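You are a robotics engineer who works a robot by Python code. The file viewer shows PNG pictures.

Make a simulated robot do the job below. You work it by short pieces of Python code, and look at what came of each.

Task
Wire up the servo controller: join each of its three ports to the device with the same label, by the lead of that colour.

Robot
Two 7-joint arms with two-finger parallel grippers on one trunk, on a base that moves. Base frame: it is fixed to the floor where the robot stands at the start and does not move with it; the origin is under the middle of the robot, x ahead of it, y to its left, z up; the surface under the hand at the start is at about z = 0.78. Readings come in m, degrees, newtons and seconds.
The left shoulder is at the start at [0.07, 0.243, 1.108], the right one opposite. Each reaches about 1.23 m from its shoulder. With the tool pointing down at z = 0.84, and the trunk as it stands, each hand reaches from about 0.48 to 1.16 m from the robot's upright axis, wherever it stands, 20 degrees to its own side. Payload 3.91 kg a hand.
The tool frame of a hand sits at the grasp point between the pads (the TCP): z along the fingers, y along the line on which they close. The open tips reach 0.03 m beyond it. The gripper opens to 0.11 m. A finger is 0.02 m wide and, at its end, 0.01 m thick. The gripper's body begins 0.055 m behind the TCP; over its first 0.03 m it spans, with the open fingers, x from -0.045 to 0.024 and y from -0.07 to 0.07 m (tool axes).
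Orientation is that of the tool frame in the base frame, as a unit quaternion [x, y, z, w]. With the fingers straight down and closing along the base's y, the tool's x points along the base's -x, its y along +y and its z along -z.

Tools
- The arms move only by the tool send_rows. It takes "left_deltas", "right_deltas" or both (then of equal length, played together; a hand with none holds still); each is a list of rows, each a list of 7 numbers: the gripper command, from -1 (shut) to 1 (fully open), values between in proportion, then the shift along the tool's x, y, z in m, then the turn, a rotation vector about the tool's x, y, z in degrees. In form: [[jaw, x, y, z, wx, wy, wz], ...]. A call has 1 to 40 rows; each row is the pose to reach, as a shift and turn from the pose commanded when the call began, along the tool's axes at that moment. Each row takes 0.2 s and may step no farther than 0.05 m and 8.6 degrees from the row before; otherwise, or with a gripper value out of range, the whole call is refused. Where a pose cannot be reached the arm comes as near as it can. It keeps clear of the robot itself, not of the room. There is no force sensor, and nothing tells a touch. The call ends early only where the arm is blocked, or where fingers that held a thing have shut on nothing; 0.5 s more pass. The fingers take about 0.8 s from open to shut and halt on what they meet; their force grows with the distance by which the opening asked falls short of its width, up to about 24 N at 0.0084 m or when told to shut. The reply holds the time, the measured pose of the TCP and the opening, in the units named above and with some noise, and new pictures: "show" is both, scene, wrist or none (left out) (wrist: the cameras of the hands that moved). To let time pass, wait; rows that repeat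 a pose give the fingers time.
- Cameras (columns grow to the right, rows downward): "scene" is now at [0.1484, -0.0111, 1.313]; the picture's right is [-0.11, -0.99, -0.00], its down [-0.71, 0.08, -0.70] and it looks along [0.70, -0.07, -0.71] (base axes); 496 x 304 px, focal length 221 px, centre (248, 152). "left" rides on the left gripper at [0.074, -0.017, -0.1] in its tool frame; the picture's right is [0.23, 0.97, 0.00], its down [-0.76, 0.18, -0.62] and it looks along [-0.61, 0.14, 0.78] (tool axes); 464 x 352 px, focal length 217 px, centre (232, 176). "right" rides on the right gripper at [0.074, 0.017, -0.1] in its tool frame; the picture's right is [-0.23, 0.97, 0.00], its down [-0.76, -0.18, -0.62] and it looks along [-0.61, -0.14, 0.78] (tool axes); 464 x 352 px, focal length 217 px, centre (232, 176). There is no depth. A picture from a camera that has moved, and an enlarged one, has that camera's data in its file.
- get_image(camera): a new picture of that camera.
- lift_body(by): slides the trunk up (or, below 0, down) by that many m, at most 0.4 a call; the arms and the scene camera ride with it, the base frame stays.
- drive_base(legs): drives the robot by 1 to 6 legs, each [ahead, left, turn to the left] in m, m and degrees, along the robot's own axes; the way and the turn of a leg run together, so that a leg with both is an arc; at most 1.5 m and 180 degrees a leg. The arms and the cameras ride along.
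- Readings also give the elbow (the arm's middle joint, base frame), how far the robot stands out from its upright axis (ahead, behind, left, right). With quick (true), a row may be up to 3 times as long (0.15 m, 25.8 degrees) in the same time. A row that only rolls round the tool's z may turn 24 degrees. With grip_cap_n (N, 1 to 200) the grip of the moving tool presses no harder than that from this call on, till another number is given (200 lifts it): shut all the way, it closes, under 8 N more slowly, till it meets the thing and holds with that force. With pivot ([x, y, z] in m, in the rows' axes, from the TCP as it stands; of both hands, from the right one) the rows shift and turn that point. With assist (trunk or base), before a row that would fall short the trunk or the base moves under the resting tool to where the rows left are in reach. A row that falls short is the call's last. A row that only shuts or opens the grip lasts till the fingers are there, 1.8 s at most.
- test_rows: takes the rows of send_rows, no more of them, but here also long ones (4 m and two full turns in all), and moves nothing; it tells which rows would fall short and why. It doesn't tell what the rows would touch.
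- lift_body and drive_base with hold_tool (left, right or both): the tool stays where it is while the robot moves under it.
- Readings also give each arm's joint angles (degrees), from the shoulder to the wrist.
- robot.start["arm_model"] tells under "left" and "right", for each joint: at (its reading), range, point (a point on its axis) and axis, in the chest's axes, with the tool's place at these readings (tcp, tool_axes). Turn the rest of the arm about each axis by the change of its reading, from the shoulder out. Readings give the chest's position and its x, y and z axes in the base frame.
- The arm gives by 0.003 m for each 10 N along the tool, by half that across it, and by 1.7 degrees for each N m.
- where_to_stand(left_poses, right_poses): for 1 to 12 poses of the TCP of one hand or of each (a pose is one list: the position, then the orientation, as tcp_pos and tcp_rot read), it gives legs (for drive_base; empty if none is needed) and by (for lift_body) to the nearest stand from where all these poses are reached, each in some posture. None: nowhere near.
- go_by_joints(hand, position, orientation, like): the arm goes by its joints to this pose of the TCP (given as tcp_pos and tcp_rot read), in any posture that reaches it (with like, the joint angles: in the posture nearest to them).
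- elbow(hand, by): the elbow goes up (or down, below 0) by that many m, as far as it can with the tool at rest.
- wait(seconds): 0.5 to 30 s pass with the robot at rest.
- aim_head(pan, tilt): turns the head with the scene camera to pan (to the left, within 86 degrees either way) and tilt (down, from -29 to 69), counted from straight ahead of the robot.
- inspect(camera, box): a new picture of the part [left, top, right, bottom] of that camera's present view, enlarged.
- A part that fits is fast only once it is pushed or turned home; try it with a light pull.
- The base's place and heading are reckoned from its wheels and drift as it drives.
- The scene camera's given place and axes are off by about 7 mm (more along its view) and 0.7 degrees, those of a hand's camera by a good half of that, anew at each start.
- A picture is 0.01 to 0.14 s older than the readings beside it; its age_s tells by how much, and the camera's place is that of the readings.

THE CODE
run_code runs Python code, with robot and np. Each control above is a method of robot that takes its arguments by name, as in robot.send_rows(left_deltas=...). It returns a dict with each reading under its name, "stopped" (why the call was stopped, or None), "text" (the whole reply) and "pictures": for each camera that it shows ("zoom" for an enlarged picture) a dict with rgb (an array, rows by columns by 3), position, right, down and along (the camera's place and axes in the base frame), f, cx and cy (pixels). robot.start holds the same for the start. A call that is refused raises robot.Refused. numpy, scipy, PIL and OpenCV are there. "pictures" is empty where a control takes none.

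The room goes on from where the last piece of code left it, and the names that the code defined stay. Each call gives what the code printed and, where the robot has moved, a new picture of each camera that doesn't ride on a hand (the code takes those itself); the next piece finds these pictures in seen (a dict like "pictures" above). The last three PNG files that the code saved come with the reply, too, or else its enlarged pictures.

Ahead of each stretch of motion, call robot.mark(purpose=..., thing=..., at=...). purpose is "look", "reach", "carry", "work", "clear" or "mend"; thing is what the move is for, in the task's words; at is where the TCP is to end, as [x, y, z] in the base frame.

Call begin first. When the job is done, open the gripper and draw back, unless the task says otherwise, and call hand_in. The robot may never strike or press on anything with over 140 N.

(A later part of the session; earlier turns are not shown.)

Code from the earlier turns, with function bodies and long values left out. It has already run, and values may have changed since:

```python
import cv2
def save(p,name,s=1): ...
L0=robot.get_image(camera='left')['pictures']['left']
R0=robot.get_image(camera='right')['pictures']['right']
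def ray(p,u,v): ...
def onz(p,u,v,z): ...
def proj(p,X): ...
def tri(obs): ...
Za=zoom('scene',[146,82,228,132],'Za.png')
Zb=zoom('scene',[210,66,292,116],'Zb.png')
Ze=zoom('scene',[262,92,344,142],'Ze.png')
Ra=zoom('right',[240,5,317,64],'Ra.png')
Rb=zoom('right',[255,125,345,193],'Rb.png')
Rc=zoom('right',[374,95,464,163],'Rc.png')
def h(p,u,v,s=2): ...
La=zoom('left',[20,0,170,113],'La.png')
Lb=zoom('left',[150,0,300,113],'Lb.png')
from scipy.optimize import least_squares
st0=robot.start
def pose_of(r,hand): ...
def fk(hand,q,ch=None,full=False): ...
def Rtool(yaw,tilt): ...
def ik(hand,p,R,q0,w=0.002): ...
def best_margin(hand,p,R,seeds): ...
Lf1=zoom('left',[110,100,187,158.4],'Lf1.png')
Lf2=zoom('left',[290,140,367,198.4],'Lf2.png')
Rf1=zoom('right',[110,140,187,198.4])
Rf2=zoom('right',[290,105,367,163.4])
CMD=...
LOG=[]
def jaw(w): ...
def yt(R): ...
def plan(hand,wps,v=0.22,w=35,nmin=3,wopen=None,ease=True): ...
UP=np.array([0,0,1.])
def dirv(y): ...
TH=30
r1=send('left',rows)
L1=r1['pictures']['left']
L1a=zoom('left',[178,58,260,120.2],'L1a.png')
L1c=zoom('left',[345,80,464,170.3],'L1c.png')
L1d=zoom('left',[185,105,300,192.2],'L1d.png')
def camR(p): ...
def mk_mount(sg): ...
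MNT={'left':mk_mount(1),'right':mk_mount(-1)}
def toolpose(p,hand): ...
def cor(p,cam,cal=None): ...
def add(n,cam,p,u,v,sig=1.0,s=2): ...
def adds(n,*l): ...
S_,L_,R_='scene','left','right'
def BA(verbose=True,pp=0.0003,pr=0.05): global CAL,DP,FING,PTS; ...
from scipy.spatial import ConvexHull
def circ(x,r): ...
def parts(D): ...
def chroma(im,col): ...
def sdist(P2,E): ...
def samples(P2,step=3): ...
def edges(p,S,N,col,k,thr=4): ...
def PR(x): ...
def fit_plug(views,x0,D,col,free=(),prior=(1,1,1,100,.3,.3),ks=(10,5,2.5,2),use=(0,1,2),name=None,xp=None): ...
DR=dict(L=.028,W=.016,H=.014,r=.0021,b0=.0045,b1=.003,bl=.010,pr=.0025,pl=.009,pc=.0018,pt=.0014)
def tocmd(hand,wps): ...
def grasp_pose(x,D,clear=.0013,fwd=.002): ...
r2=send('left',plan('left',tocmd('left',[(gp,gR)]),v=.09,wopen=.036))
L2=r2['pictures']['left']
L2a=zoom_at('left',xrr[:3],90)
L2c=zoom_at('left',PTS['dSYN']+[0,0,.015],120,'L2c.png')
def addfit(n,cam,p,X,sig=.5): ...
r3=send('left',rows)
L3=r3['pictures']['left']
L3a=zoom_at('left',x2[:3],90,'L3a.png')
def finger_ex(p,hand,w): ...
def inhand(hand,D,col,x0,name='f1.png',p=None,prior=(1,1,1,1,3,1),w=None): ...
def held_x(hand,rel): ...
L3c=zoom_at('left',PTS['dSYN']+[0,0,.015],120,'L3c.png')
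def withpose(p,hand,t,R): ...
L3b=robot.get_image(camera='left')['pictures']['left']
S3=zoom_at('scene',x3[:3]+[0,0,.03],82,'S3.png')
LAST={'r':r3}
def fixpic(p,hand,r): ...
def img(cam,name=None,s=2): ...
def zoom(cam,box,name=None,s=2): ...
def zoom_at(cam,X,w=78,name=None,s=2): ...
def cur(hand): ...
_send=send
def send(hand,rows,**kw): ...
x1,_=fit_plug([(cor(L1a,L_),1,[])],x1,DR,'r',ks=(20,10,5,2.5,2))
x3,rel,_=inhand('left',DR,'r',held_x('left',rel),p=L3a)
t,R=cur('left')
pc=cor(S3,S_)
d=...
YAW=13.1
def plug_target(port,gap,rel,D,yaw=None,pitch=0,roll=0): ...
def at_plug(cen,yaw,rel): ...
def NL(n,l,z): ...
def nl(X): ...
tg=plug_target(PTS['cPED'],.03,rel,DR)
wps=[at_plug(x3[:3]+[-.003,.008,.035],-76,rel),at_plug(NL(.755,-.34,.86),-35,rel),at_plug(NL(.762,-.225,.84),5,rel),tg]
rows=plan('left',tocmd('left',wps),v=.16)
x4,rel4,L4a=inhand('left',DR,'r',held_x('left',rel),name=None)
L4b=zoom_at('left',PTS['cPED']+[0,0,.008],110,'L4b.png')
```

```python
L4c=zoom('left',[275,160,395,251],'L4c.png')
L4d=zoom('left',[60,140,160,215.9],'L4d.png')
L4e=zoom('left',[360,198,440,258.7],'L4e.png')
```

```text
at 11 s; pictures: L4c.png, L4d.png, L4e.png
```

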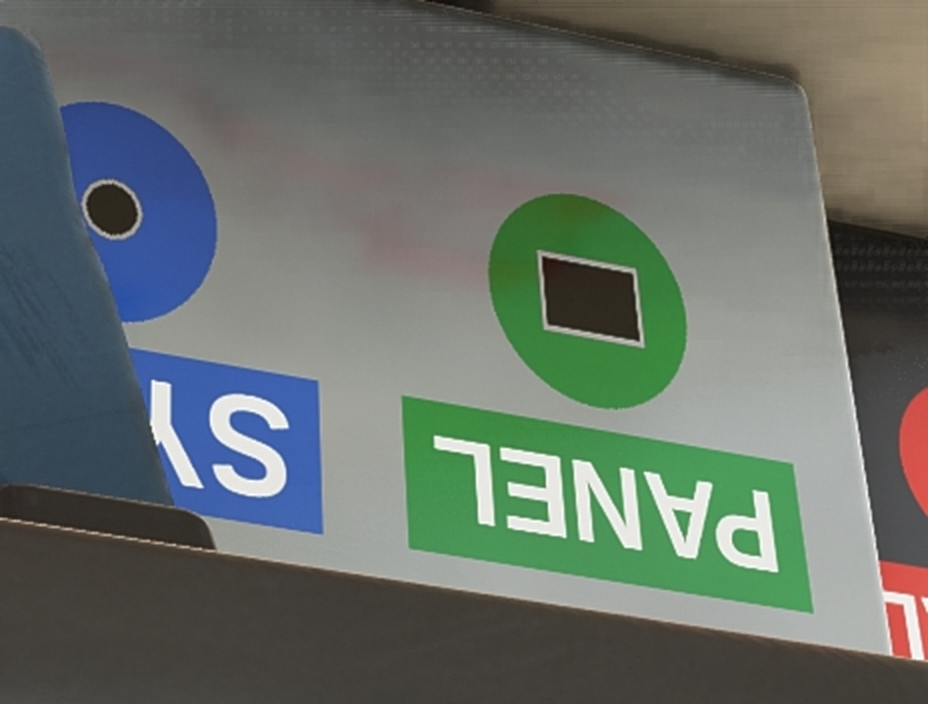

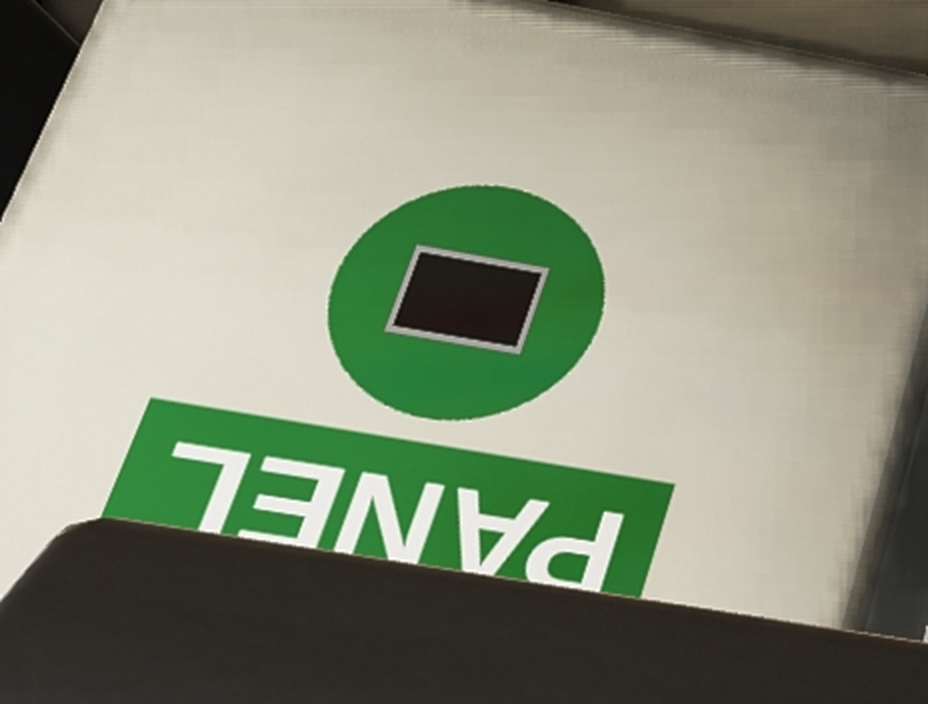

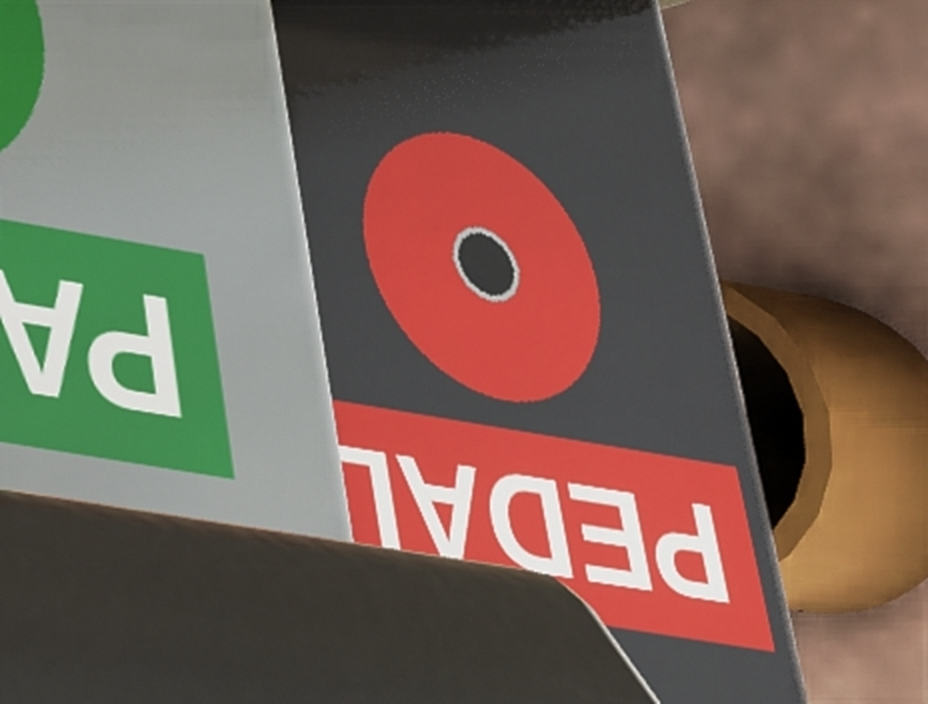

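```python
add('cSYN',L_,L4c,112,209.5)
adds('cSYN_BL',(L_,L4c,319,380),(S_,Za,707,327),(R_,Rc,821,307));adds('cSYN_TL',(L_,L4c,323,534),(S_,Za,699,277),(R_,Rc,884,342))
adds('cSYN_BR',(S_,Za,881,295),(R_,Rc,541,403));adds('cSYN_TR',(S_,Za,876,245),(R_,Rc,596,441))
adds('cPAN',(L_,L4c,591,299),(S_,Za,593,397))
adds('cPAN_BR',(L_,L4c,402,396),(S_,Za,672,334),(R_,Rc,878,286));adds('cPAN_TR',(L_,L4c,410,548),(S_,Za,663,284))
adds('cPAN_BL',(L_,L4c,793,464),(S_,Za,493,368));adds('cPAN_TL',(L_,L4c,814,613),(S_,Za,481,318))
adds('dPAN',(L_,L4d,467,299.5),(S_,Zb,505,370));adds('dPAN_BR',(L_,L4d,151,398),(S_,Zb,582,311));adds('dPAN_BL',(L_,L4d,675,485),(S_,Zb,430,339))
add('dPED',L_,L4e,486,264);add('dPED_TL',L_,L4e,775,652);adds('dPED_BL',(L_,L4e,736,466),(S_,Za,139,358),(L_,Lb,729,274))
adds('cPED_BR',(L_,L4b,181,380),(S_,Zb,309,450),(R_,Rc,229,512));adds('cPED_TR',(L_,L4b,145,556),(S_,Zb,306,401),(R_,Rc,275,551));adds('cPED_TL',(L_,L4b,682,642),(S_,Zb,136,432),(R_,Rc,542,460));adds('cPED_BL',(S_,Zb,141,482),(R_,Rc,489,422))
BA(pp=.0003,pr=.1)
for n in sorted(PTS):
    if n[1:4] in('PED','SYN','PAN'): print(n,(nl(PTS[n])*1000).round(1),((nl(PTS[n])-nl(PTS[n[:4]]))*1000).round(1))
A=np.array([PTS[n] for n in PTS if n[:4] in('cPED','cSYN','cPAN')]);print('yaw',np.degrees(np.arctan(-np.polyfit(A[:,1],A[:,0],1)[0])))
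def onface(p,u,v,X):
    o,d=ray(p,u,v);n=dirv(YAW);return nl(o+d*((X-o)@n)/(d@n)-X)*1000
for uv in [(417,244),(550,268),(522,354),(384,331),(421,251),(542,273),(517,347),(393,325),(328,308),(605,290),(490,185),(450,420)]: print(onface(cor(L4d,L_),uv[0]/2,uv[1]/2,PTS['dPAN']).round(2))
for uv in [(86,207),(138,213),(110,183),(114,235)]: print(onface(cor(L4c,L_),uv[0]/2,uv[1]/2,PTS['cSYN']).round(2))
```

```text
scene [-5.0724  3.2051  3.6862] [-0.24   -0.4945 -0.1288]
left [-3.3284 -2.0578  1.5947] [-0.4463  0.0603 -0.1539]
right [-0.7411 -2.1156 -6.8629] [-0.0063 -0.1231  0.2687]
finger [0.0098 0.0007 0.0309] [[-0.4, -0.2], [0.2, 0.1], [0.0, -0.2], [-0.3, -0.0], [-0.2, 1.1], [0.7, -0.3], [-0.4, -0.5], [0.0, -0.0], [0.2, -0.1], [-0.5, 0.2]] cost 18.690882018739572
[ 0.1484 -0.0111  1.313 ] [0.01 0.   0.01] [-0.01  0.01  0.01]
[ 0.5231 -0.3609  1.2947] [-0.01 -0.02 -0.07] [-0.   -0.01  0.03]
[ 0.6947 -0.0575  0.8941] [ 0.05  0.03 -0.02] [-0.02 -0.01  0.04]
[ 0.801  -0.1143  0.9454] [ 0.34 -0.01  0.33] [-0.04  0.09  0.03]
[0.8111 0.1941 1.2323] [-0.02 -0.03 -0.02] [ 0.02 -0.01 -0.01]
[ 0.8112 -0.1487  0.8606] [-0.02 -0.08  0.04] [ 0.02 -0.01 -0.02]
[ 0.8114 -0.1476  0.866 ] [-0.22  0.07 -0.31] [-0.04 -0.01 -0.03]
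dSYN [ 0.9538 -0.2036  0.8184] [[0.4, 0.7], [0.3, 0.3], [0.0, 0.1]]
dSYN_TL [ 0.9458 -0.1763  0.8551] [[0.0, -0.2], [-0.0, -0.1]]
dSYN_BL [ 0.9463 -0.1765  0.8368] [[0.3, -0.5], [-0.0, -0.1]]
dSYN_TR [ 0.9598 -0.2301  0.8538] [[0.5, 0.2], [0.4, 0.8], [-0.4, -0.2], [0.2, -0.0]]
dSYN_BR [ 0.96   -0.2301  0.8356] [[0.1, -0.2], [-0.2, 0.4], [-0.5, -0.3], [0.3, 0.2], [-0.0, -0.1]]
back1 [ 0.8862 -0.3248  0.784 ] [[0.4, 0.1], [0.3, 0.2], [0.0, -0.1]]
back1b [ 0.8864 -0.3248  0.7787] [[-1.1, -0.3], [-0.7, -0.0], [-0.2, 0.0]]
back2 [ 0.9498 -0.3185  0.7839] [[-0.4, -0.3], [-0.2, 0.3], [-0.2, -0.2]]
back3 [ 0.8761 -0.4495  0.7835] [[-0.2, 0.5], [0.1, 0.4]]
back4 [ 0.9671 -0.4584  0.7827] [[0.0, -0.2], [-0.0, -0.2]]
rr_boot [ 0.8484 -0.246   0.7855] [[0.4, 0.2], [0.4, -1.3], [0.3, 0.3]]
br_boot [ 0.81   -0.2927  0.7854] [[0.2, -0.1], [0.2, -0.9], [0.2, 0.2]]
cPED [ 0.868  -0.0023  0.8179] [[0.2, 0.3], [0.1, 0.2]]
cSYN [0.8534 0.0612 0.8182] [[-0.1, 0.0], [0.2, 0.3], [0.5, 0.2], [0.1, -0.1]]
gr_boot [ 0.5778 -0.266   0.7838] [[-0.6, -0.5], [-0.4, -0.3]]
collar [ 0.6316 -0.264   0.7817] [[0.3, 0.3], [0.2, 0.2]]
dPED [0.8556 0.2313 0.8185] [[0.0, 0.5], [-0.1, 0.2], [-0.0, 0.1]]
dPED_TL [0.85   0.2577 0.8538] [[-0.2, 0.0], [0.0, -0.3], [-0.1, 0.0]]
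dPED_TR [0.8624 0.2046 0.8534] [[-0.1, 0.0], [-0.1, 0.0]]
rr_c [ 0.853  -0.2693  0.7858] [[0.3, 0.0], [-0.2, -0.0]]
cSYN_BL [0.8483 0.0883 0.8349] [[0.2, 0.4], [-0.5, 0.2], [-0.7, -0.0]]
cSYN_TL [0.8476 0.0874 0.8534] [[-0.0, -0.2], [0.4, -0.0], [0.3, 0.1]]
cSYN_BR [0.86   0.0349 0.8349] [[-0.0, -0.0], [-0.0, -0.0]]
cSYN_TR [0.8601 0.0346 0.8528] [[0.0, 0.0], [0.0, 0.0]]
cPAN [0.8389 0.1247 0.8184] [[-0.1, 0.1], [-0.0, 0.3]]
cPAN_BR [0.8454 0.0986 0.8352] [[0.1, 0.2], [-0.3, 0.0], [-0.4, -0.1]]
cPAN_TR [0.8451 0.0982 0.8534] [[0.0, -0.0], [0.0, -0.2]]
cPAN_BL [0.8332 0.151  0.8353] [[-0.0, 0.0], [-0.0, 0.1]]
cPAN_TL [0.833  0.1508 0.8535] [[0.1, -0.1], [0.1, -0.3]]
dPAN [ 0.9422 -0.0988  0.8177] [[0.0, 0.0], [0.2, 0.0]]
dPAN_BR [ 0.949  -0.1253  0.8345] [[-0.0, -0.0], [-0.2, -0.1]]
dPAN_BL [ 0.9361 -0.0723  0.8348] [[-0.2, -0.0], [-0.8, 0.1]]
dPED_BL [0.85   0.2579 0.8354] [[0.0, -0.1], [0.1, -0.2], [0.1, 0.0]]
cPED_BR [ 0.8743 -0.0288  0.835 ] [[0.1, 0.1], [0.2, 0.2], [-0.3, 0.0]]
cPED_TR [ 0.874  -0.0289  0.8533] [[0.1, -0.1], [0.5, -0.3], [0.2, 0.1]]
cPED_TL [0.8622 0.024  0.8533] [[-0.1, -0.2], [0.2, -0.2], [0.3, -0.0]]
cPED_BL [0.8623 0.0243 0.8352] [[-0.1, -0.2], [-0.1, -0.1]]
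cPAN [845.3 -68.7 818.4] [0. 0. 0.]
cPAN_BL [845.8 -41.7 835.3] [ 0.4 27.  16.9]
cPAN_BR [845.8 -95.6 835.2] [  0.5 -26.9  16.8]
cPAN_TL [845.5 -41.9 853.5] [ 0.2 26.8 35.2]
cPAN_TR [845.4 -95.9 853.4] [  0.  -27.2  35.1]
cPED [ 844.9 -198.9  817.9] [0. 0. 0.]
cPED_BL [ 845.3 -171.7  835.2] [ 0.4 27.2 17.3]
cPED_BR [ 845.  -226.3  835. ] [  0.1 -27.3  17.1]
cPED_TL [ 845.2 -172.   853.3] [ 0.3 26.9 35.4]
cPED_TR [ 844.7 -226.3  853.3] [ -0.2 -27.3  35.4]
cSYN [ 845.  -133.8  818.2] [0. 0. 0.]
cSYN_BL [ 846.2 -106.3  834.9] [ 1.2 27.6 16.7]
cSYN_BR [ 845.5 -160.9  834.9] [  0.5 -27.1  16.7]
cSYN_TL [ 845.4 -107.   853.4] [ 0.4 26.9 35.2]
cSYN_TR [ 845.5 -161.2  852.8] [  0.5 -27.4  34.6]
dPAN [ 895.3 -309.8  817.7] [0. 0. 0.]
dPAN_BL [ 895.4 -282.6  834.8] [ 0.1 27.2 17.1]
dPAN_BR [ 895.9 -337.1  834.5] [  0.7 -27.4  16.8]
dPED [885.8  31.3 818.5] [0. 0. 0.]
dPED_BL [886.3  58.5 835.4] [ 0.5 27.2 16.9]
dPED_TL [886.2  58.3 853.8] [ 0.5 27.  35.3]
dPED_TR [886.3   3.8 853.4] [  0.5 -27.5  34.8]
dSYN [ 882.8 -414.4  818.4] [0. 0. 0.]
dSYN_BL [ 881.7 -386.4  836.8] [-1.1 28.  18.4]
dSYN_BR [ 882.9 -441.7  835.6] [  0.1 -27.3  17.2]
dSYN_TL [ 881.2 -386.1  855.1] [-1.6 28.3 36.7]
dSYN_TR [ 882.7 -441.6  853.8] [ -0.1 -27.2  35.4]
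yaw 12.855682869948593
[-0.   -7.1  -5.48]
[ 0.    7.29 -5.41]
[0.   7.45 5.18]
[ 0.   -7.14  5.23]
[-0.   -6.43 -4.74]
[-0.    6.64 -4.65]
[0.   6.7  4.47]
[-0.   -6.47  4.38]
[ -0.   -13.51   3.71]
[-0.   13.72 -3.95]
[ -0.    -1.89 -14.07]
[ 0.    2.57 13.99]
[ 0.   -3.41  0.19]
[ 0.    3.34 -0.28]
[-0.   -0.37 -3.51]
[0.   0.26 3.13]
at 11 s; pictures: none, as the robot has not moved
```

```python
YAW=12.9
PG=dict(r=.0141,w=.0271,z0=.017,z1=.0352)
def port_parts(G): return [np.c_[np.zeros(96),G['r']*np.cos(np.arange(96)*np.pi/48),G['r']*np.sin(np.arange(96)*np.pi/48)],np.array([[0,s*G['w'],z] for s in(-1,1) for z in (G['z0'],G['z1'])])]
def hand_ex(p,hand,w,rel=None,D=None):
    t,R=toolpose(p,hand);pc=cor(p,hand);ex=[]
    for sg in(-1,1):
        ex.append(np.array([[x,sg*y,z] for x in(-.0105,.0105) for y in (w/2-.0003,w/2+.0115) for z in (.031,0)]))
        ex.append(np.array([[x,sg*y,z] for x in(-.0115,.0115) for y,z in ((w/2-.0003,.008),(w/2+.016,.008),(w/2-.0003,-.055),(w/2+.018,-.055))]))
        ex.append(np.array([[x,sg*y,z] for x in(-.01,.024) for y in (w/2-.001,w/2+.018) for z in (-.052,-.06)]))
    ex.append(np.array([[x,y,z] for x in(0,.024) for y in(-.057,.057) for z in(-.0545,-.09)]))
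    if rel is not None: ex+=[P@rel[1].T+rel[0] for P in parts(D)]
    return [proj(pc,P@R.T+t) for P in ex]
def fit_port(p,hand,X0,col,ex,free=(),name=None,ks=(16,8,4,2),fyaw=False):
    pc=cor(p,hand);x=np.r_[X0,YAW,0,0,[PG[k] for k in free]];xp=x.copy()
    def model(x):
        G=dict(PG);G.update(zip(free,x[6:]));return [proj(pc,P@PR(x).T+x[:3]) for P in port_parts(G)]
    for k in ks:
        EE=[]
        for P in model(x):
            S,N=samples(P,2);ok=np.ones(len(S),bool)
            for e in ex: ok&=sdist(e,S)>k*.7+1.5
            EE.append(edges(pc,S[ok],N[ok],col,k,thr=10) if ok.any() else np.zeros((0,2)))
        f=lambda x:np.concatenate([sdist(P,E) for P,E in zip(model(x),EE) if len(E)]+[(x[:3]-xp[:3])/.003,(x[3:6]-xp[3:6])/(5 if fyaw else .05)])
        s=least_squares(f,x,loss='cauchy' if k<10 else 'soft_l1',f_scale=max(.6,k/5),x_scale=np.r_[[1e-3]*3,[1]*3,[1e-3]*len(free)]);x=s.x
    print('port nl',(nl(x[:3])*1000).round(2),x[3:6].round(2),x[6:]*1000,'res',np.median(np.abs(s.fun)).round(2),[len(E) for E in EE])
    if name:
        im=cv2.resize(p['rgb'],None,fx=2,fy=2,interpolation=cv2.INTER_CUBIC)
        for Q,c_ in [(Q,(255,255,0)) for Q in model(x)+[proj(pc,circ(0,.0033)@PR(x).T+x[:3])]]+[(Q,(0,255,255)) for Q in ex]: cv2.polylines(im,[((Q[ConvexHull(Q).vertices]*2-.5)*16).astype(np.int32)],True,c_,1,cv2.LINE_AA,4)
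        for E in EE:
            for e in E*2: cv2.circle(im,(int(e[0]),int(e[1])),1,(0,0,0),-1)
        save(im,name)
    return x[:3]
W_=.0148
fit_port(L4c,L_,PTS['cPAN'],'g',hand_ex(L4c,L_,W_),free=('r','z0','z1'),fyaw=True,name='f2.png')
fit_port(L1c,L_,PTS['dSYN'],'b',[],free=('r','z0','z1'),fyaw=True)
for p,n,c_ in ((L4c,'cPAN','g'),(L4c,'cSYN','b'),(L4d,'dPAN','g'),(L4e,'dPED','r'),(L1c,'dSYN','b')):
    X=fit_port(p,L_,PTS[n],c_,hand_ex(p,L_,W_));print(n,proj(cor(p,L_),X)*2)
P4=fit_port(L4b,L_,PTS['cPED'],'r',hand_ex(L4b,L_,W_,rel4,DR),name='f1.png')
def tip_of(hand,rel,D):
    t,R=cur(hand);return t+R@(rel[0]+rel[1][:,0]*(D['L']/2+D['pl']))
print('tip-port',nl(tip_of(L_,rel4,DR)-P4)*1000)
```

```text
port nl [845.27 -66.34 818.34] [12.59  0.08 -0.04] [ 14.0214  16.8965 217.4692] res 0.04 [162, 167]
port nl [ 883.73 -411.23  818.62] [12.76 -0.22  0.03] [14.1122 17.0572 35.3744] res 0.02 [204, 374]
port nl [845.41 -66.23 818.25] [12.56 -0.01  0.  ] [] res 0.19 [162, 256]
cPAN [588.346  298.7086]
port nl [ 845.91 -131.03  817.98] [12.9  -0.01 -0.01] [] res 0.05 [71, 62]
cSYN [109.8901 209.4697]
port nl [ 896.39 -306.5   817.67] [12.89 -0.01  0.03] [] res 0.09 [201, 182]
dPAN [468.5474 300.0707]
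port nl [886.07  34.46 818.24] [13.07 -0.01  0.12] [] res 0.05 [198, 161]
dPED [482.0786 264.7269]
port nl [ 883.36 -410.91  818.97] [12.91 -0.1   0.15] [] res 0.07 [204, 374]
dSYN [336.8675 238.1215]
port nl [ 845.33 -196.27  818.1 ] [12.9 -0.  -0. ] [] res 0.18 [60, 41]
tip-port [-31.6461   1.8705  -0.3371]
at 11 s; pictures: f2.png, f1.png
```

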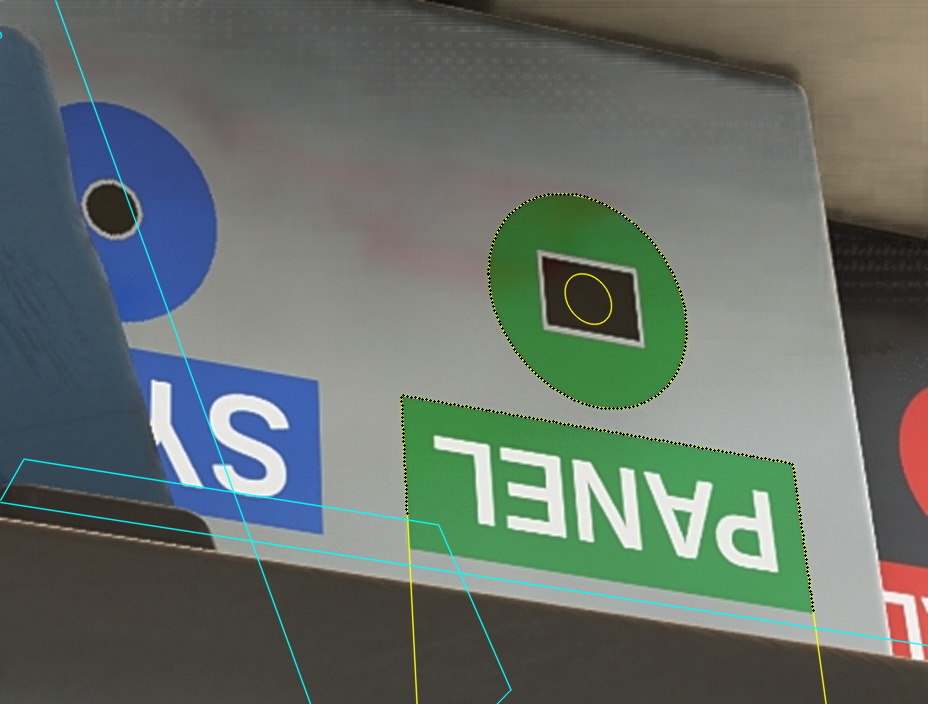

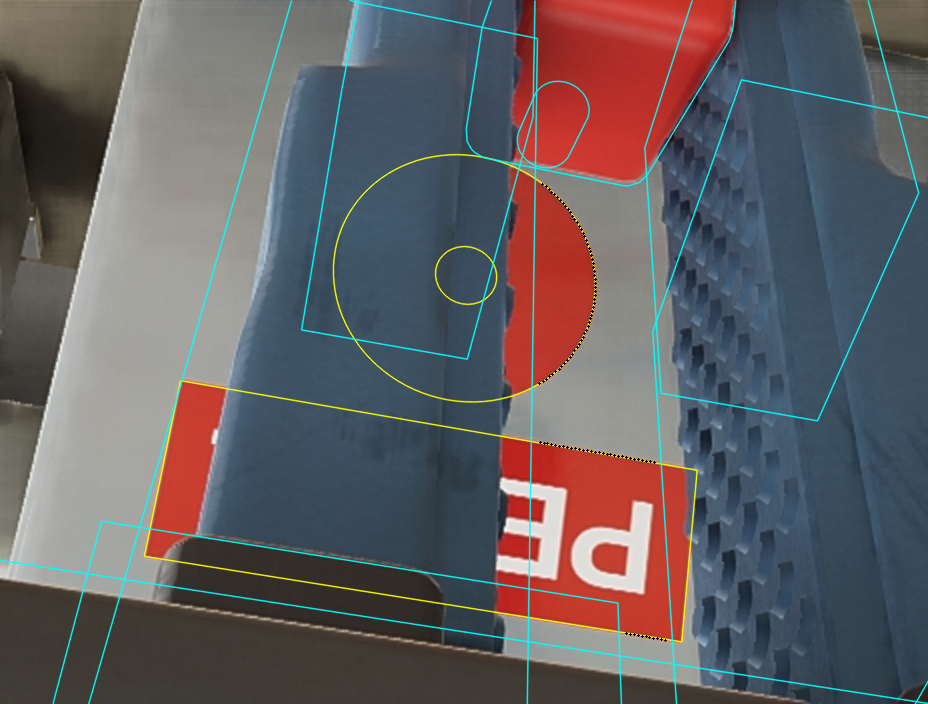

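```python
def hand_ex(p,hand,w,rel=None,D=None):
    t,R=toolpose(p,hand);pc=cor(p,hand);ex=[]
    for sg in(-1,1):
        ex.append(np.array([[x,sg*y,z] for x in(-.01,.01) for y in (w/2,w/2+.0115) for z in (.031,0)]))
        ex.append(np.array([[x,sg*y,z] for x in(-.0105,.0105) for y,z in ((w/2,.006),(w/2+.0135,.006),(w/2,-.055),(w/2+.0145,-.055))]))
        ex.append(np.array([[x,sg*y,z] for x in(-.01,.023) for y in (w/2,w/2+.016) for z in (-.054,-.06)]))
    ex.append(np.array([[x,y,z] for x in(0,.023) for y in(-.057,.057) for z in(-.0555,-.09)]))
    if rel is not None: ex+=[P@rel[1].T+rel[0] for P in parts(D)]
    return [proj(pc,P@R.T+t) for P in ex]
YAW=12.8
def measure(hand,rel,D,col,P):
    w=LAST['r'][hand+'_width']
    x,rel,_=inhand(hand,D,col,held_x(hand,rel),name='f2.png')
    p=zoom_at(hand,P+[0,0,.008],125,'f0.png')
    P=fit_port(p,hand,P,col,hand_ex(p,hand,w,rel,D),name='f1.png')
    print('TIP-PORT mm (n,l,z)',(nl(tip_of(hand,rel,D)-P)*1000).round(2))
    return rel,P,p
rel=rel4
send('left',plan('left',tocmd('left',[plug_target(P4,.004,rel,DR)]),v=.05))
rel,P5,L5b=measure('left',rel,DR,'r',P4)
```

```text
stopped None t 11.7 rows 4 pos [ 0.8307 -0.0113  0.8434] err mm [-2.3  0.8  1.2] ytr [12.91 29.55 -0.56] cmd [12.98 29.42 -0.49] w 0.0148 q [73.1, 25.2, -78.8, 101.2, 45.8, -93.2, 84.1] elbow [0.5564, 0.4414, 0.9665] chest [0.0101, -0.0035, 1.1076]
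plug [ 0.8436 -0.0087  0.8175 12.6594 -0.1311 -0.2457] med res 0.24 169 {}
 in tool [ 1.3364 -0.0721 29.0125] rel ypr [-0.25 -0.58  0.31] tip [-18.6977  -0.1743  40.3096]
port nl [ 846.19 -194.97  818.2 ] [12.8   0.01  0.08] [] res 0.08 [29, 126]
TIP-PORT mm (n,l,z) [-2.49 -0.45 -0.65]
at 12 s; pictures: scene, f2.png, f0.png, f1.png
```

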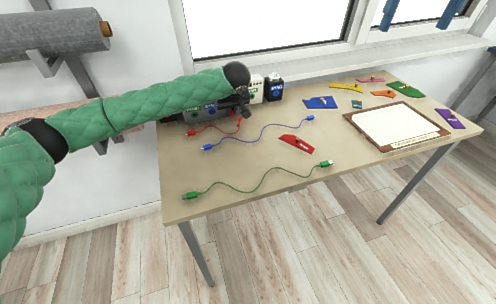

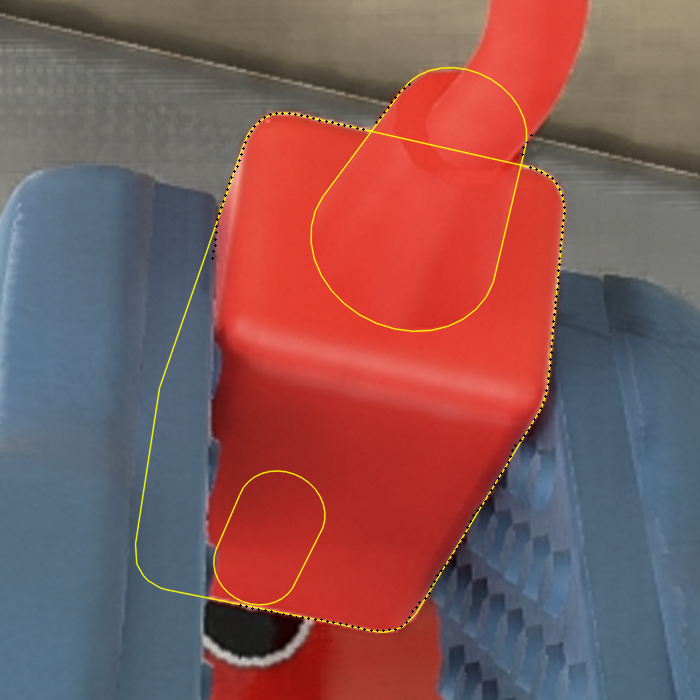

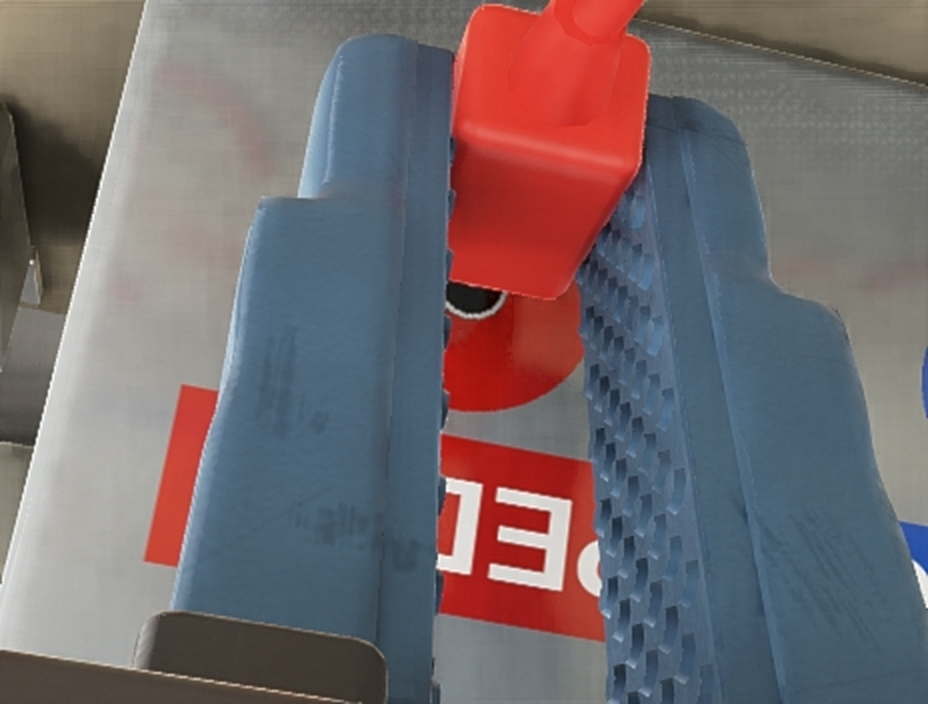

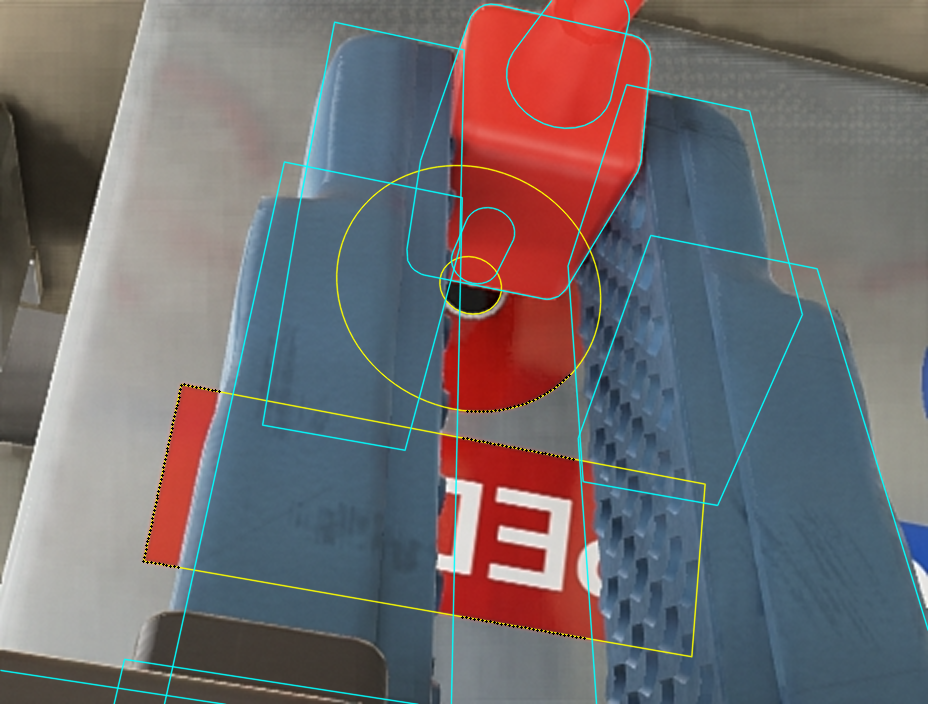

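```python
rel=rel4
def shift_rows(hand,ds,jw=None):
    c=CMD[hand];j=jaw(c['w']) if jw is None else jw
    return [[j]+list(map(float,c['R'].T@NL(*d)))+[0,0,0] for d in ds]
def insert(hand,rel,D,P,over=.003,thing=''):
    e=nl(tip_of(hand,rel,D)-P);tot=-e[0]+D['pl']+over;n=int(np.ceil(tot/.0028))
    ds=[(tot*(i+.5)/(n-.5),-e[1],-e[2]) for i in range(n)];ds.append(ds[-1])
    robot.mark(purpose='work',thing=thing,at=[float(v) for v in cur(hand)[0]+NL(tot-over,-e[1],-e[2])])
    return send(hand,shift_rows(hand,ds))
insert('left',rel,DR,P5,thing="push the red plug home in the controller's PEDAL port")
rel6,P6,L6b=measure('left',rel,DR,'r',P5)
```

```text
stopped None t 13.2 rows 7 pos [ 0.8417 -0.008   0.8441] err mm [-5.6  0.4  1.8] ytr [13.09 28.99 -0.3 ] cmd [12.98 29.42 -0.49] w 0.0148 q [73.7, 24.9, -79.0, 99.2, 46.7, -92.6, 83.2] elbow [0.5566, 0.438, 0.9728] chest [0.0079, -0.002, 1.1068]
plug [ 0.8543 -0.0053  0.8182 13.0811  0.0811  0.1209] med res 0.18 172 {}
 in tool [ 1.3236 -0.046  28.8993] rel ypr [-0.   -0.93  0.42] tip [-18.779   -0.0479  40.0745]
port nl [ 845.28 -194.23  818.07] [12.8   0.    0.01] [] res 0.05 [26, 129]
TIP-PORT mm (n,l,z) [ 9.58 -0.06  0.08]
at 13 s; pictures: scene, f2.png, f0.png, f1.png
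```

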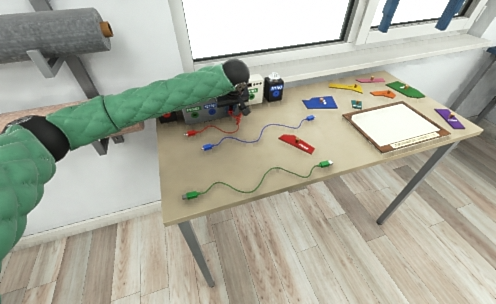

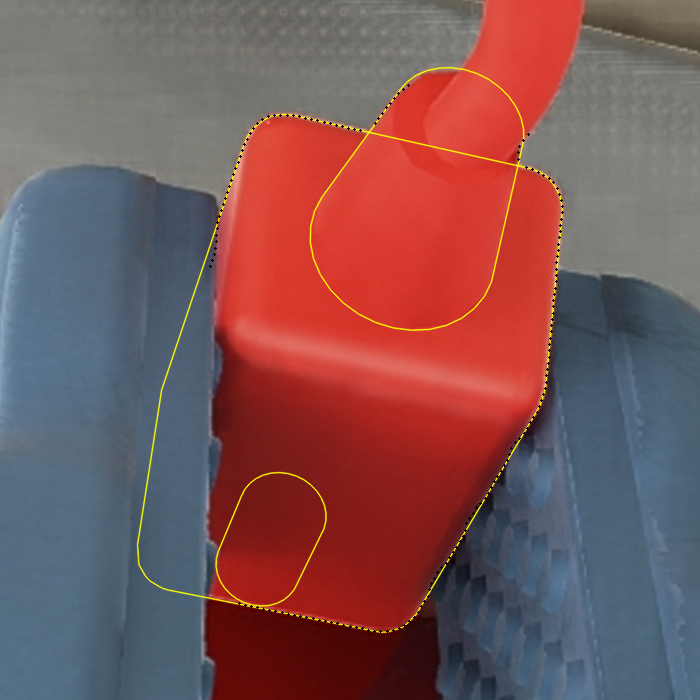

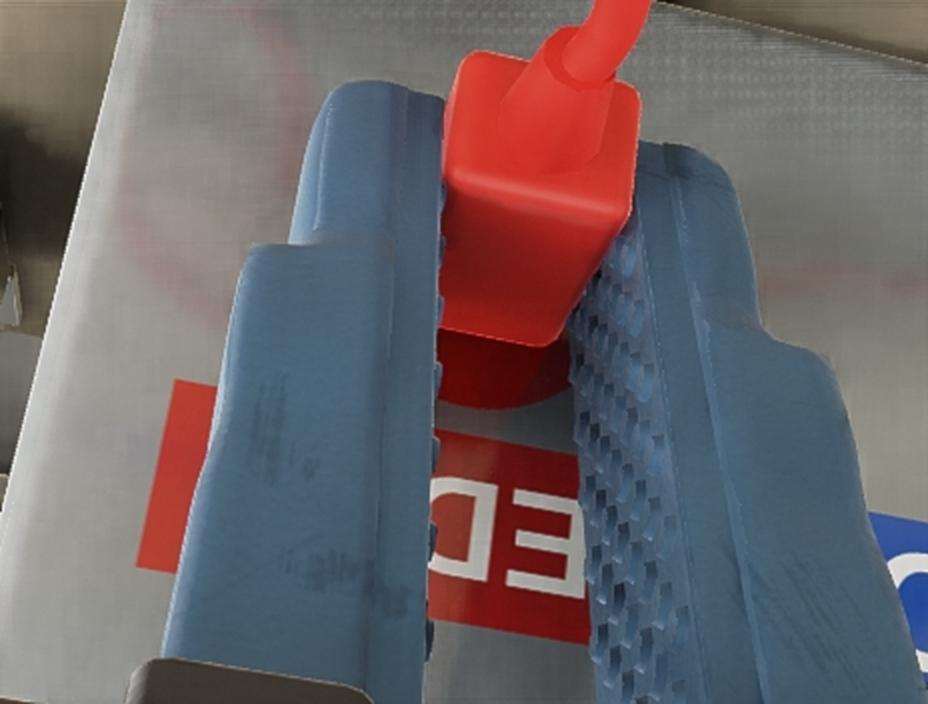

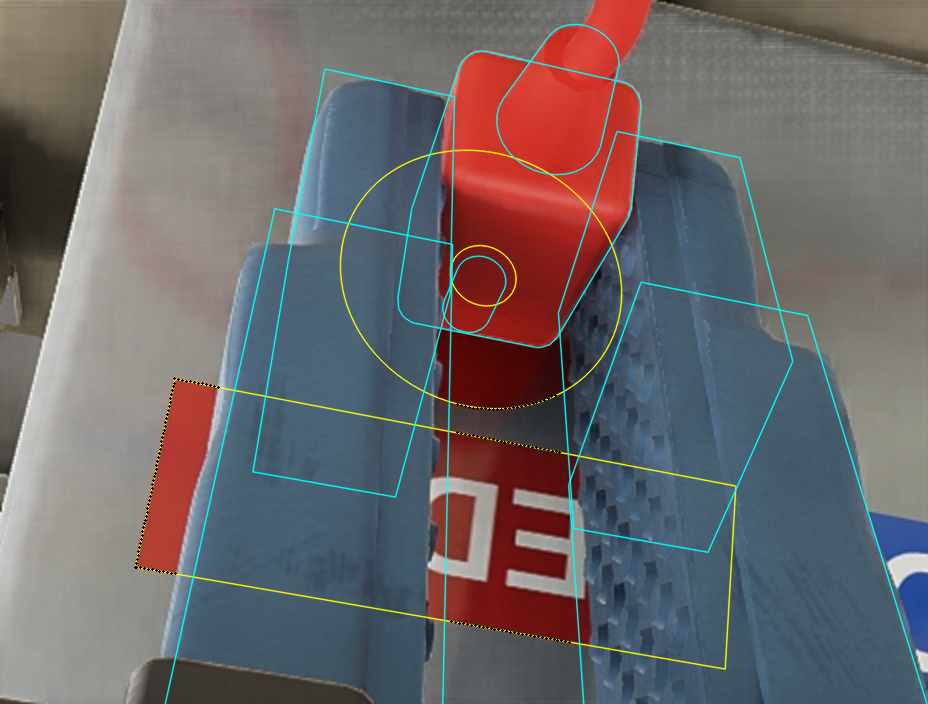

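```python
robot.mark(purpose='work',thing='light pull on the red plug',at=[float(v) for v in cur('left')[0]])
send('left',shift_rows('left',[(-.0025,0,0),(-.0044,0,0),(-.0044,0,0)]))
rel7,P7,L7b=measure('left',rel,DR,'r',P5)
```

```text
stopped None t 13.9 rows 3 pos [ 0.8414 -0.0078  0.8438] err mm [-1.7  1.5  1.5] ytr [13.02 29.54 -0.59] cmd [12.98 29.42 -0.49] w 0.0148 q [73.6, 25.1, -79.0, 99.8, 46.1, -92.4, 83.4] elbow [0.5572, 0.4399, 0.9738] chest [0.0102, -0.0012, 1.1088]
plug [ 0.8543 -0.0051  0.818  12.9959 -0.5367 -0.176 ] med res 0.14 170 {}
 in tool [ 1.2773 -0.0577 28.9779] rel ypr [-0.03 -0.99  0.41] tip [-18.8375  -0.0707  40.131 ]
port nl [ 845.33 -194.13  818.03] [12.8   0.   -0.02] [] res 0.04 [26, 129]
TIP-PORT mm (n,l,z) [ 9.61 -0.08  0.15]
at 14 s; pictures: scene, f2.png, f0.png, f1.png
```

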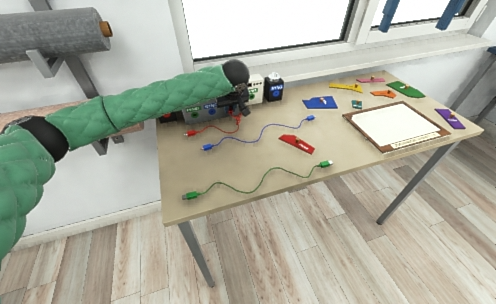

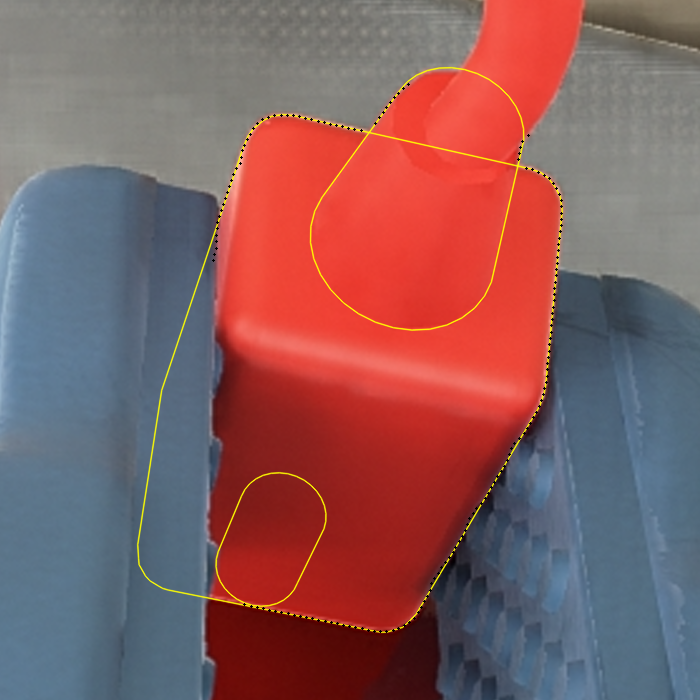

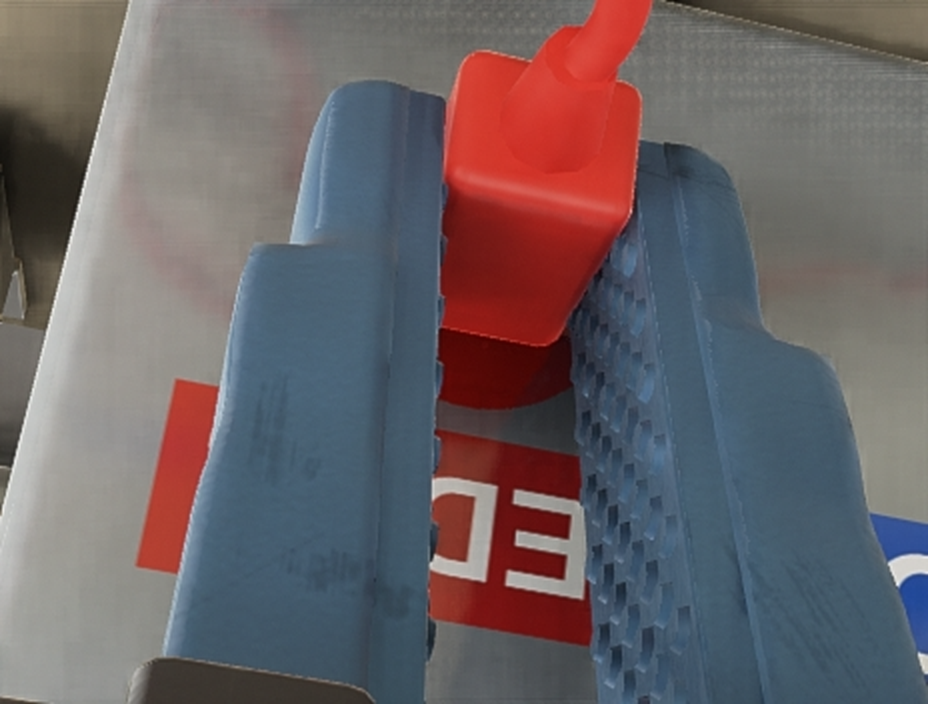

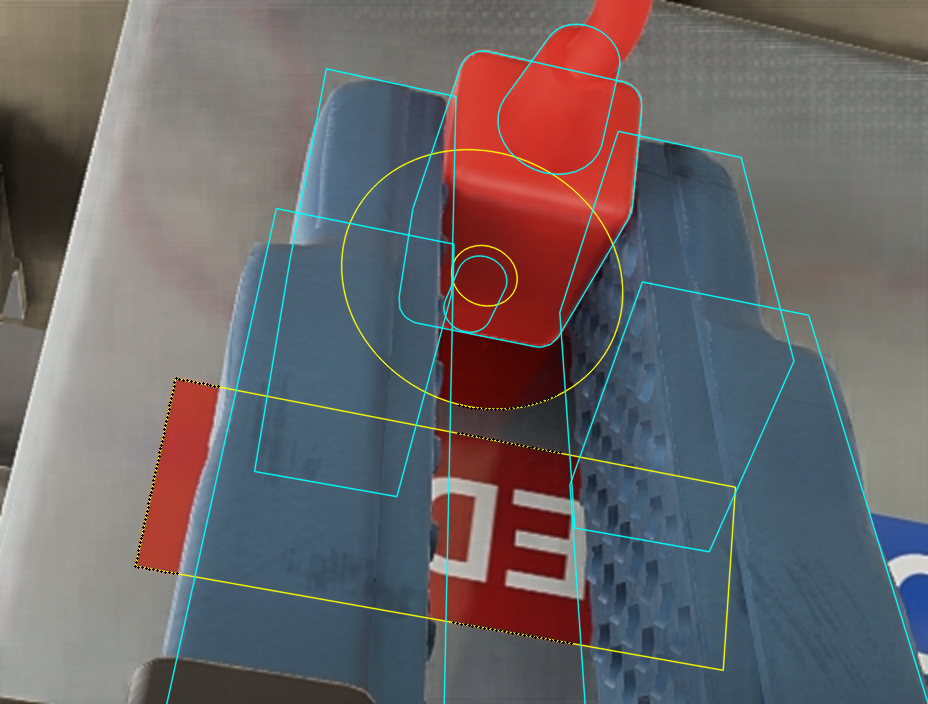

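```python
send('left',shift_rows('left',[(-.0012,0,0),(-.0012,0,0)]))
rel7,P7,L7b=measure('left',rel,DR,'r',P5)
import os
for f_ in('f2.png','f0.png'): os.remove(f_)
```

```text
stopped None t 14.4 rows 2 pos [ 0.8413 -0.0078  0.8437] err mm [-0.6  1.8  1.4] ytr [13.06 29.7  -0.49] cmd [12.98 29.42 -0.49] w 0.0148 q [73.6, 25.1, -79.1, 99.9, 45.9, -92.5, 83.6] elbow [0.5572, 0.4399, 0.9738] chest [0.0104, -0.0011, 1.1088]
plug [ 0.8542 -0.0051  0.8179 13.0359 -0.6812 -0.094 ] med res 0.17 170 {}
 in tool [ 1.2911 -0.0623 28.9565] rel ypr [-0.03 -0.99  0.4 ] tip [-18.8224  -0.0744  40.112 ]
port nl [ 845.29 -194.1   818.04] [12.8   0.    0.02] [] res 0.06 [27, 130]
TIP-PORT mm (n,l,z) [ 9.6  -0.02  0.15]
at 14 s; pictures: scene, f1.png
```

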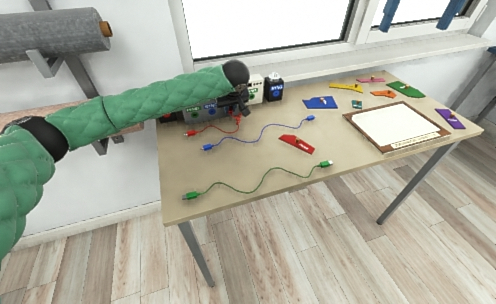

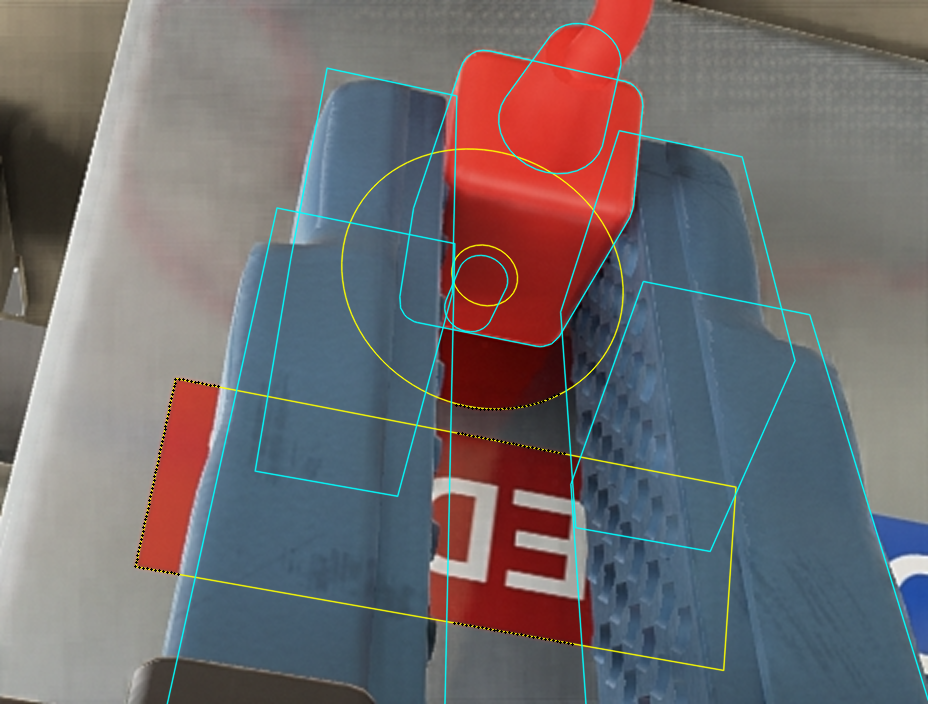

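```python
V=[(cor(L1a,L_),1,[]),(cor(Ze,S_),.7,[]),(cor(Rb,R_),.7,[])]
xbr,_=fit_plug(V,np.r_[PTS['br_boot']+dirv(-72.7)*.024,-72.7,0,0],DR,'b')
Sx=zoom_at('scene',xbr[:3],82)
xx,_=fit_plug([(cor(Sx,S_),1,[])],xbr,DR,'b',prior=(1,1,.0003,100,.3,.3),ks=(20,10,5,2.5),use=(0,1))
assert np.linalg.norm(xx[:3]-xbr[:3])<.008
def release(hand,thing,back=.0017,w=.036):
    t,R=cur(hand);robot.mark(purpose='clear',thing=thing,at=[float(v) for v in t-.05*R[:,2]])
    rows=shift_rows(hand,[(back,0,0)])+shift_rows(hand,[(back,0,0)],jaw(w))
    return send(hand,rows)
release('left',"red plug in the controller's PEDAL port")
t,R=cur('left');gp,gR=grasp_pose(xbr,DR)
wps=[(t-.045*R[:,2],R),(NL(.76,-.29,.915),Rtool(-25,TH)),(gp-.075*gR[:,2],Rtool(-68,TH)),(gp-.022*gR[:,2],gR)]
robot.mark(purpose='reach',thing='blue lead, right plug',at=[float(v) for v in gp])
send('left',plan('left',tocmd('left',wps),v=.2))
L8=img('left','L8.png');L8a=zoom_at('left',xbr[:3],85)
x8,_=fit_plug([(cor(L8a,L_),1,[])],xbr,DR,'b',ks=(24,12,5,2.5,2),name='f1.png',use=(0,1))
```

```text
plug [  0.8162  -0.3147   0.7863 -72.8409   0.7283   0.0062] med res 0.17 338 {}
plug [  0.8159  -0.3146   0.7863 -71.9757   0.7332   0.0053] med res 0.12 60 {}
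stopped None t 15.4 rows 2 pos [ 0.8405 -0.0077  0.8448] err mm [-3.   1.5  2.5] ytr [13.08 29.1  -0.31] cmd [12.98 29.42 -0.49] w 0.0361 q [73.6, 24.9, -79.0, 99.6, 46.4, -92.7, 83.3] elbow [0.5574, 0.4377, 0.9721] chest [0.0097, -0.0013, 1.1088]
stopped None t 19.3 rows 18 pos [ 0.8078 -0.2929  0.83  ] err mm [-4.4  0.4  1.8] ytr [-73.08  30.29   0.23] cmd [-72.94  30.2    0.3 ] w 0.0361 q [74.4, 6.7, -80.5, 82.0, 72.8, -64.5, 0.2] elbow [0.5908, 0.2714, 0.969] chest [0.0091, -0.0051, 1.1073]
plug [  0.8177  -0.3151   0.7864 -72.6682   0.2184  -0.0009] med res 0.06 233 {}
at 19 s; pictures: scene, L8.png, f1.png
```

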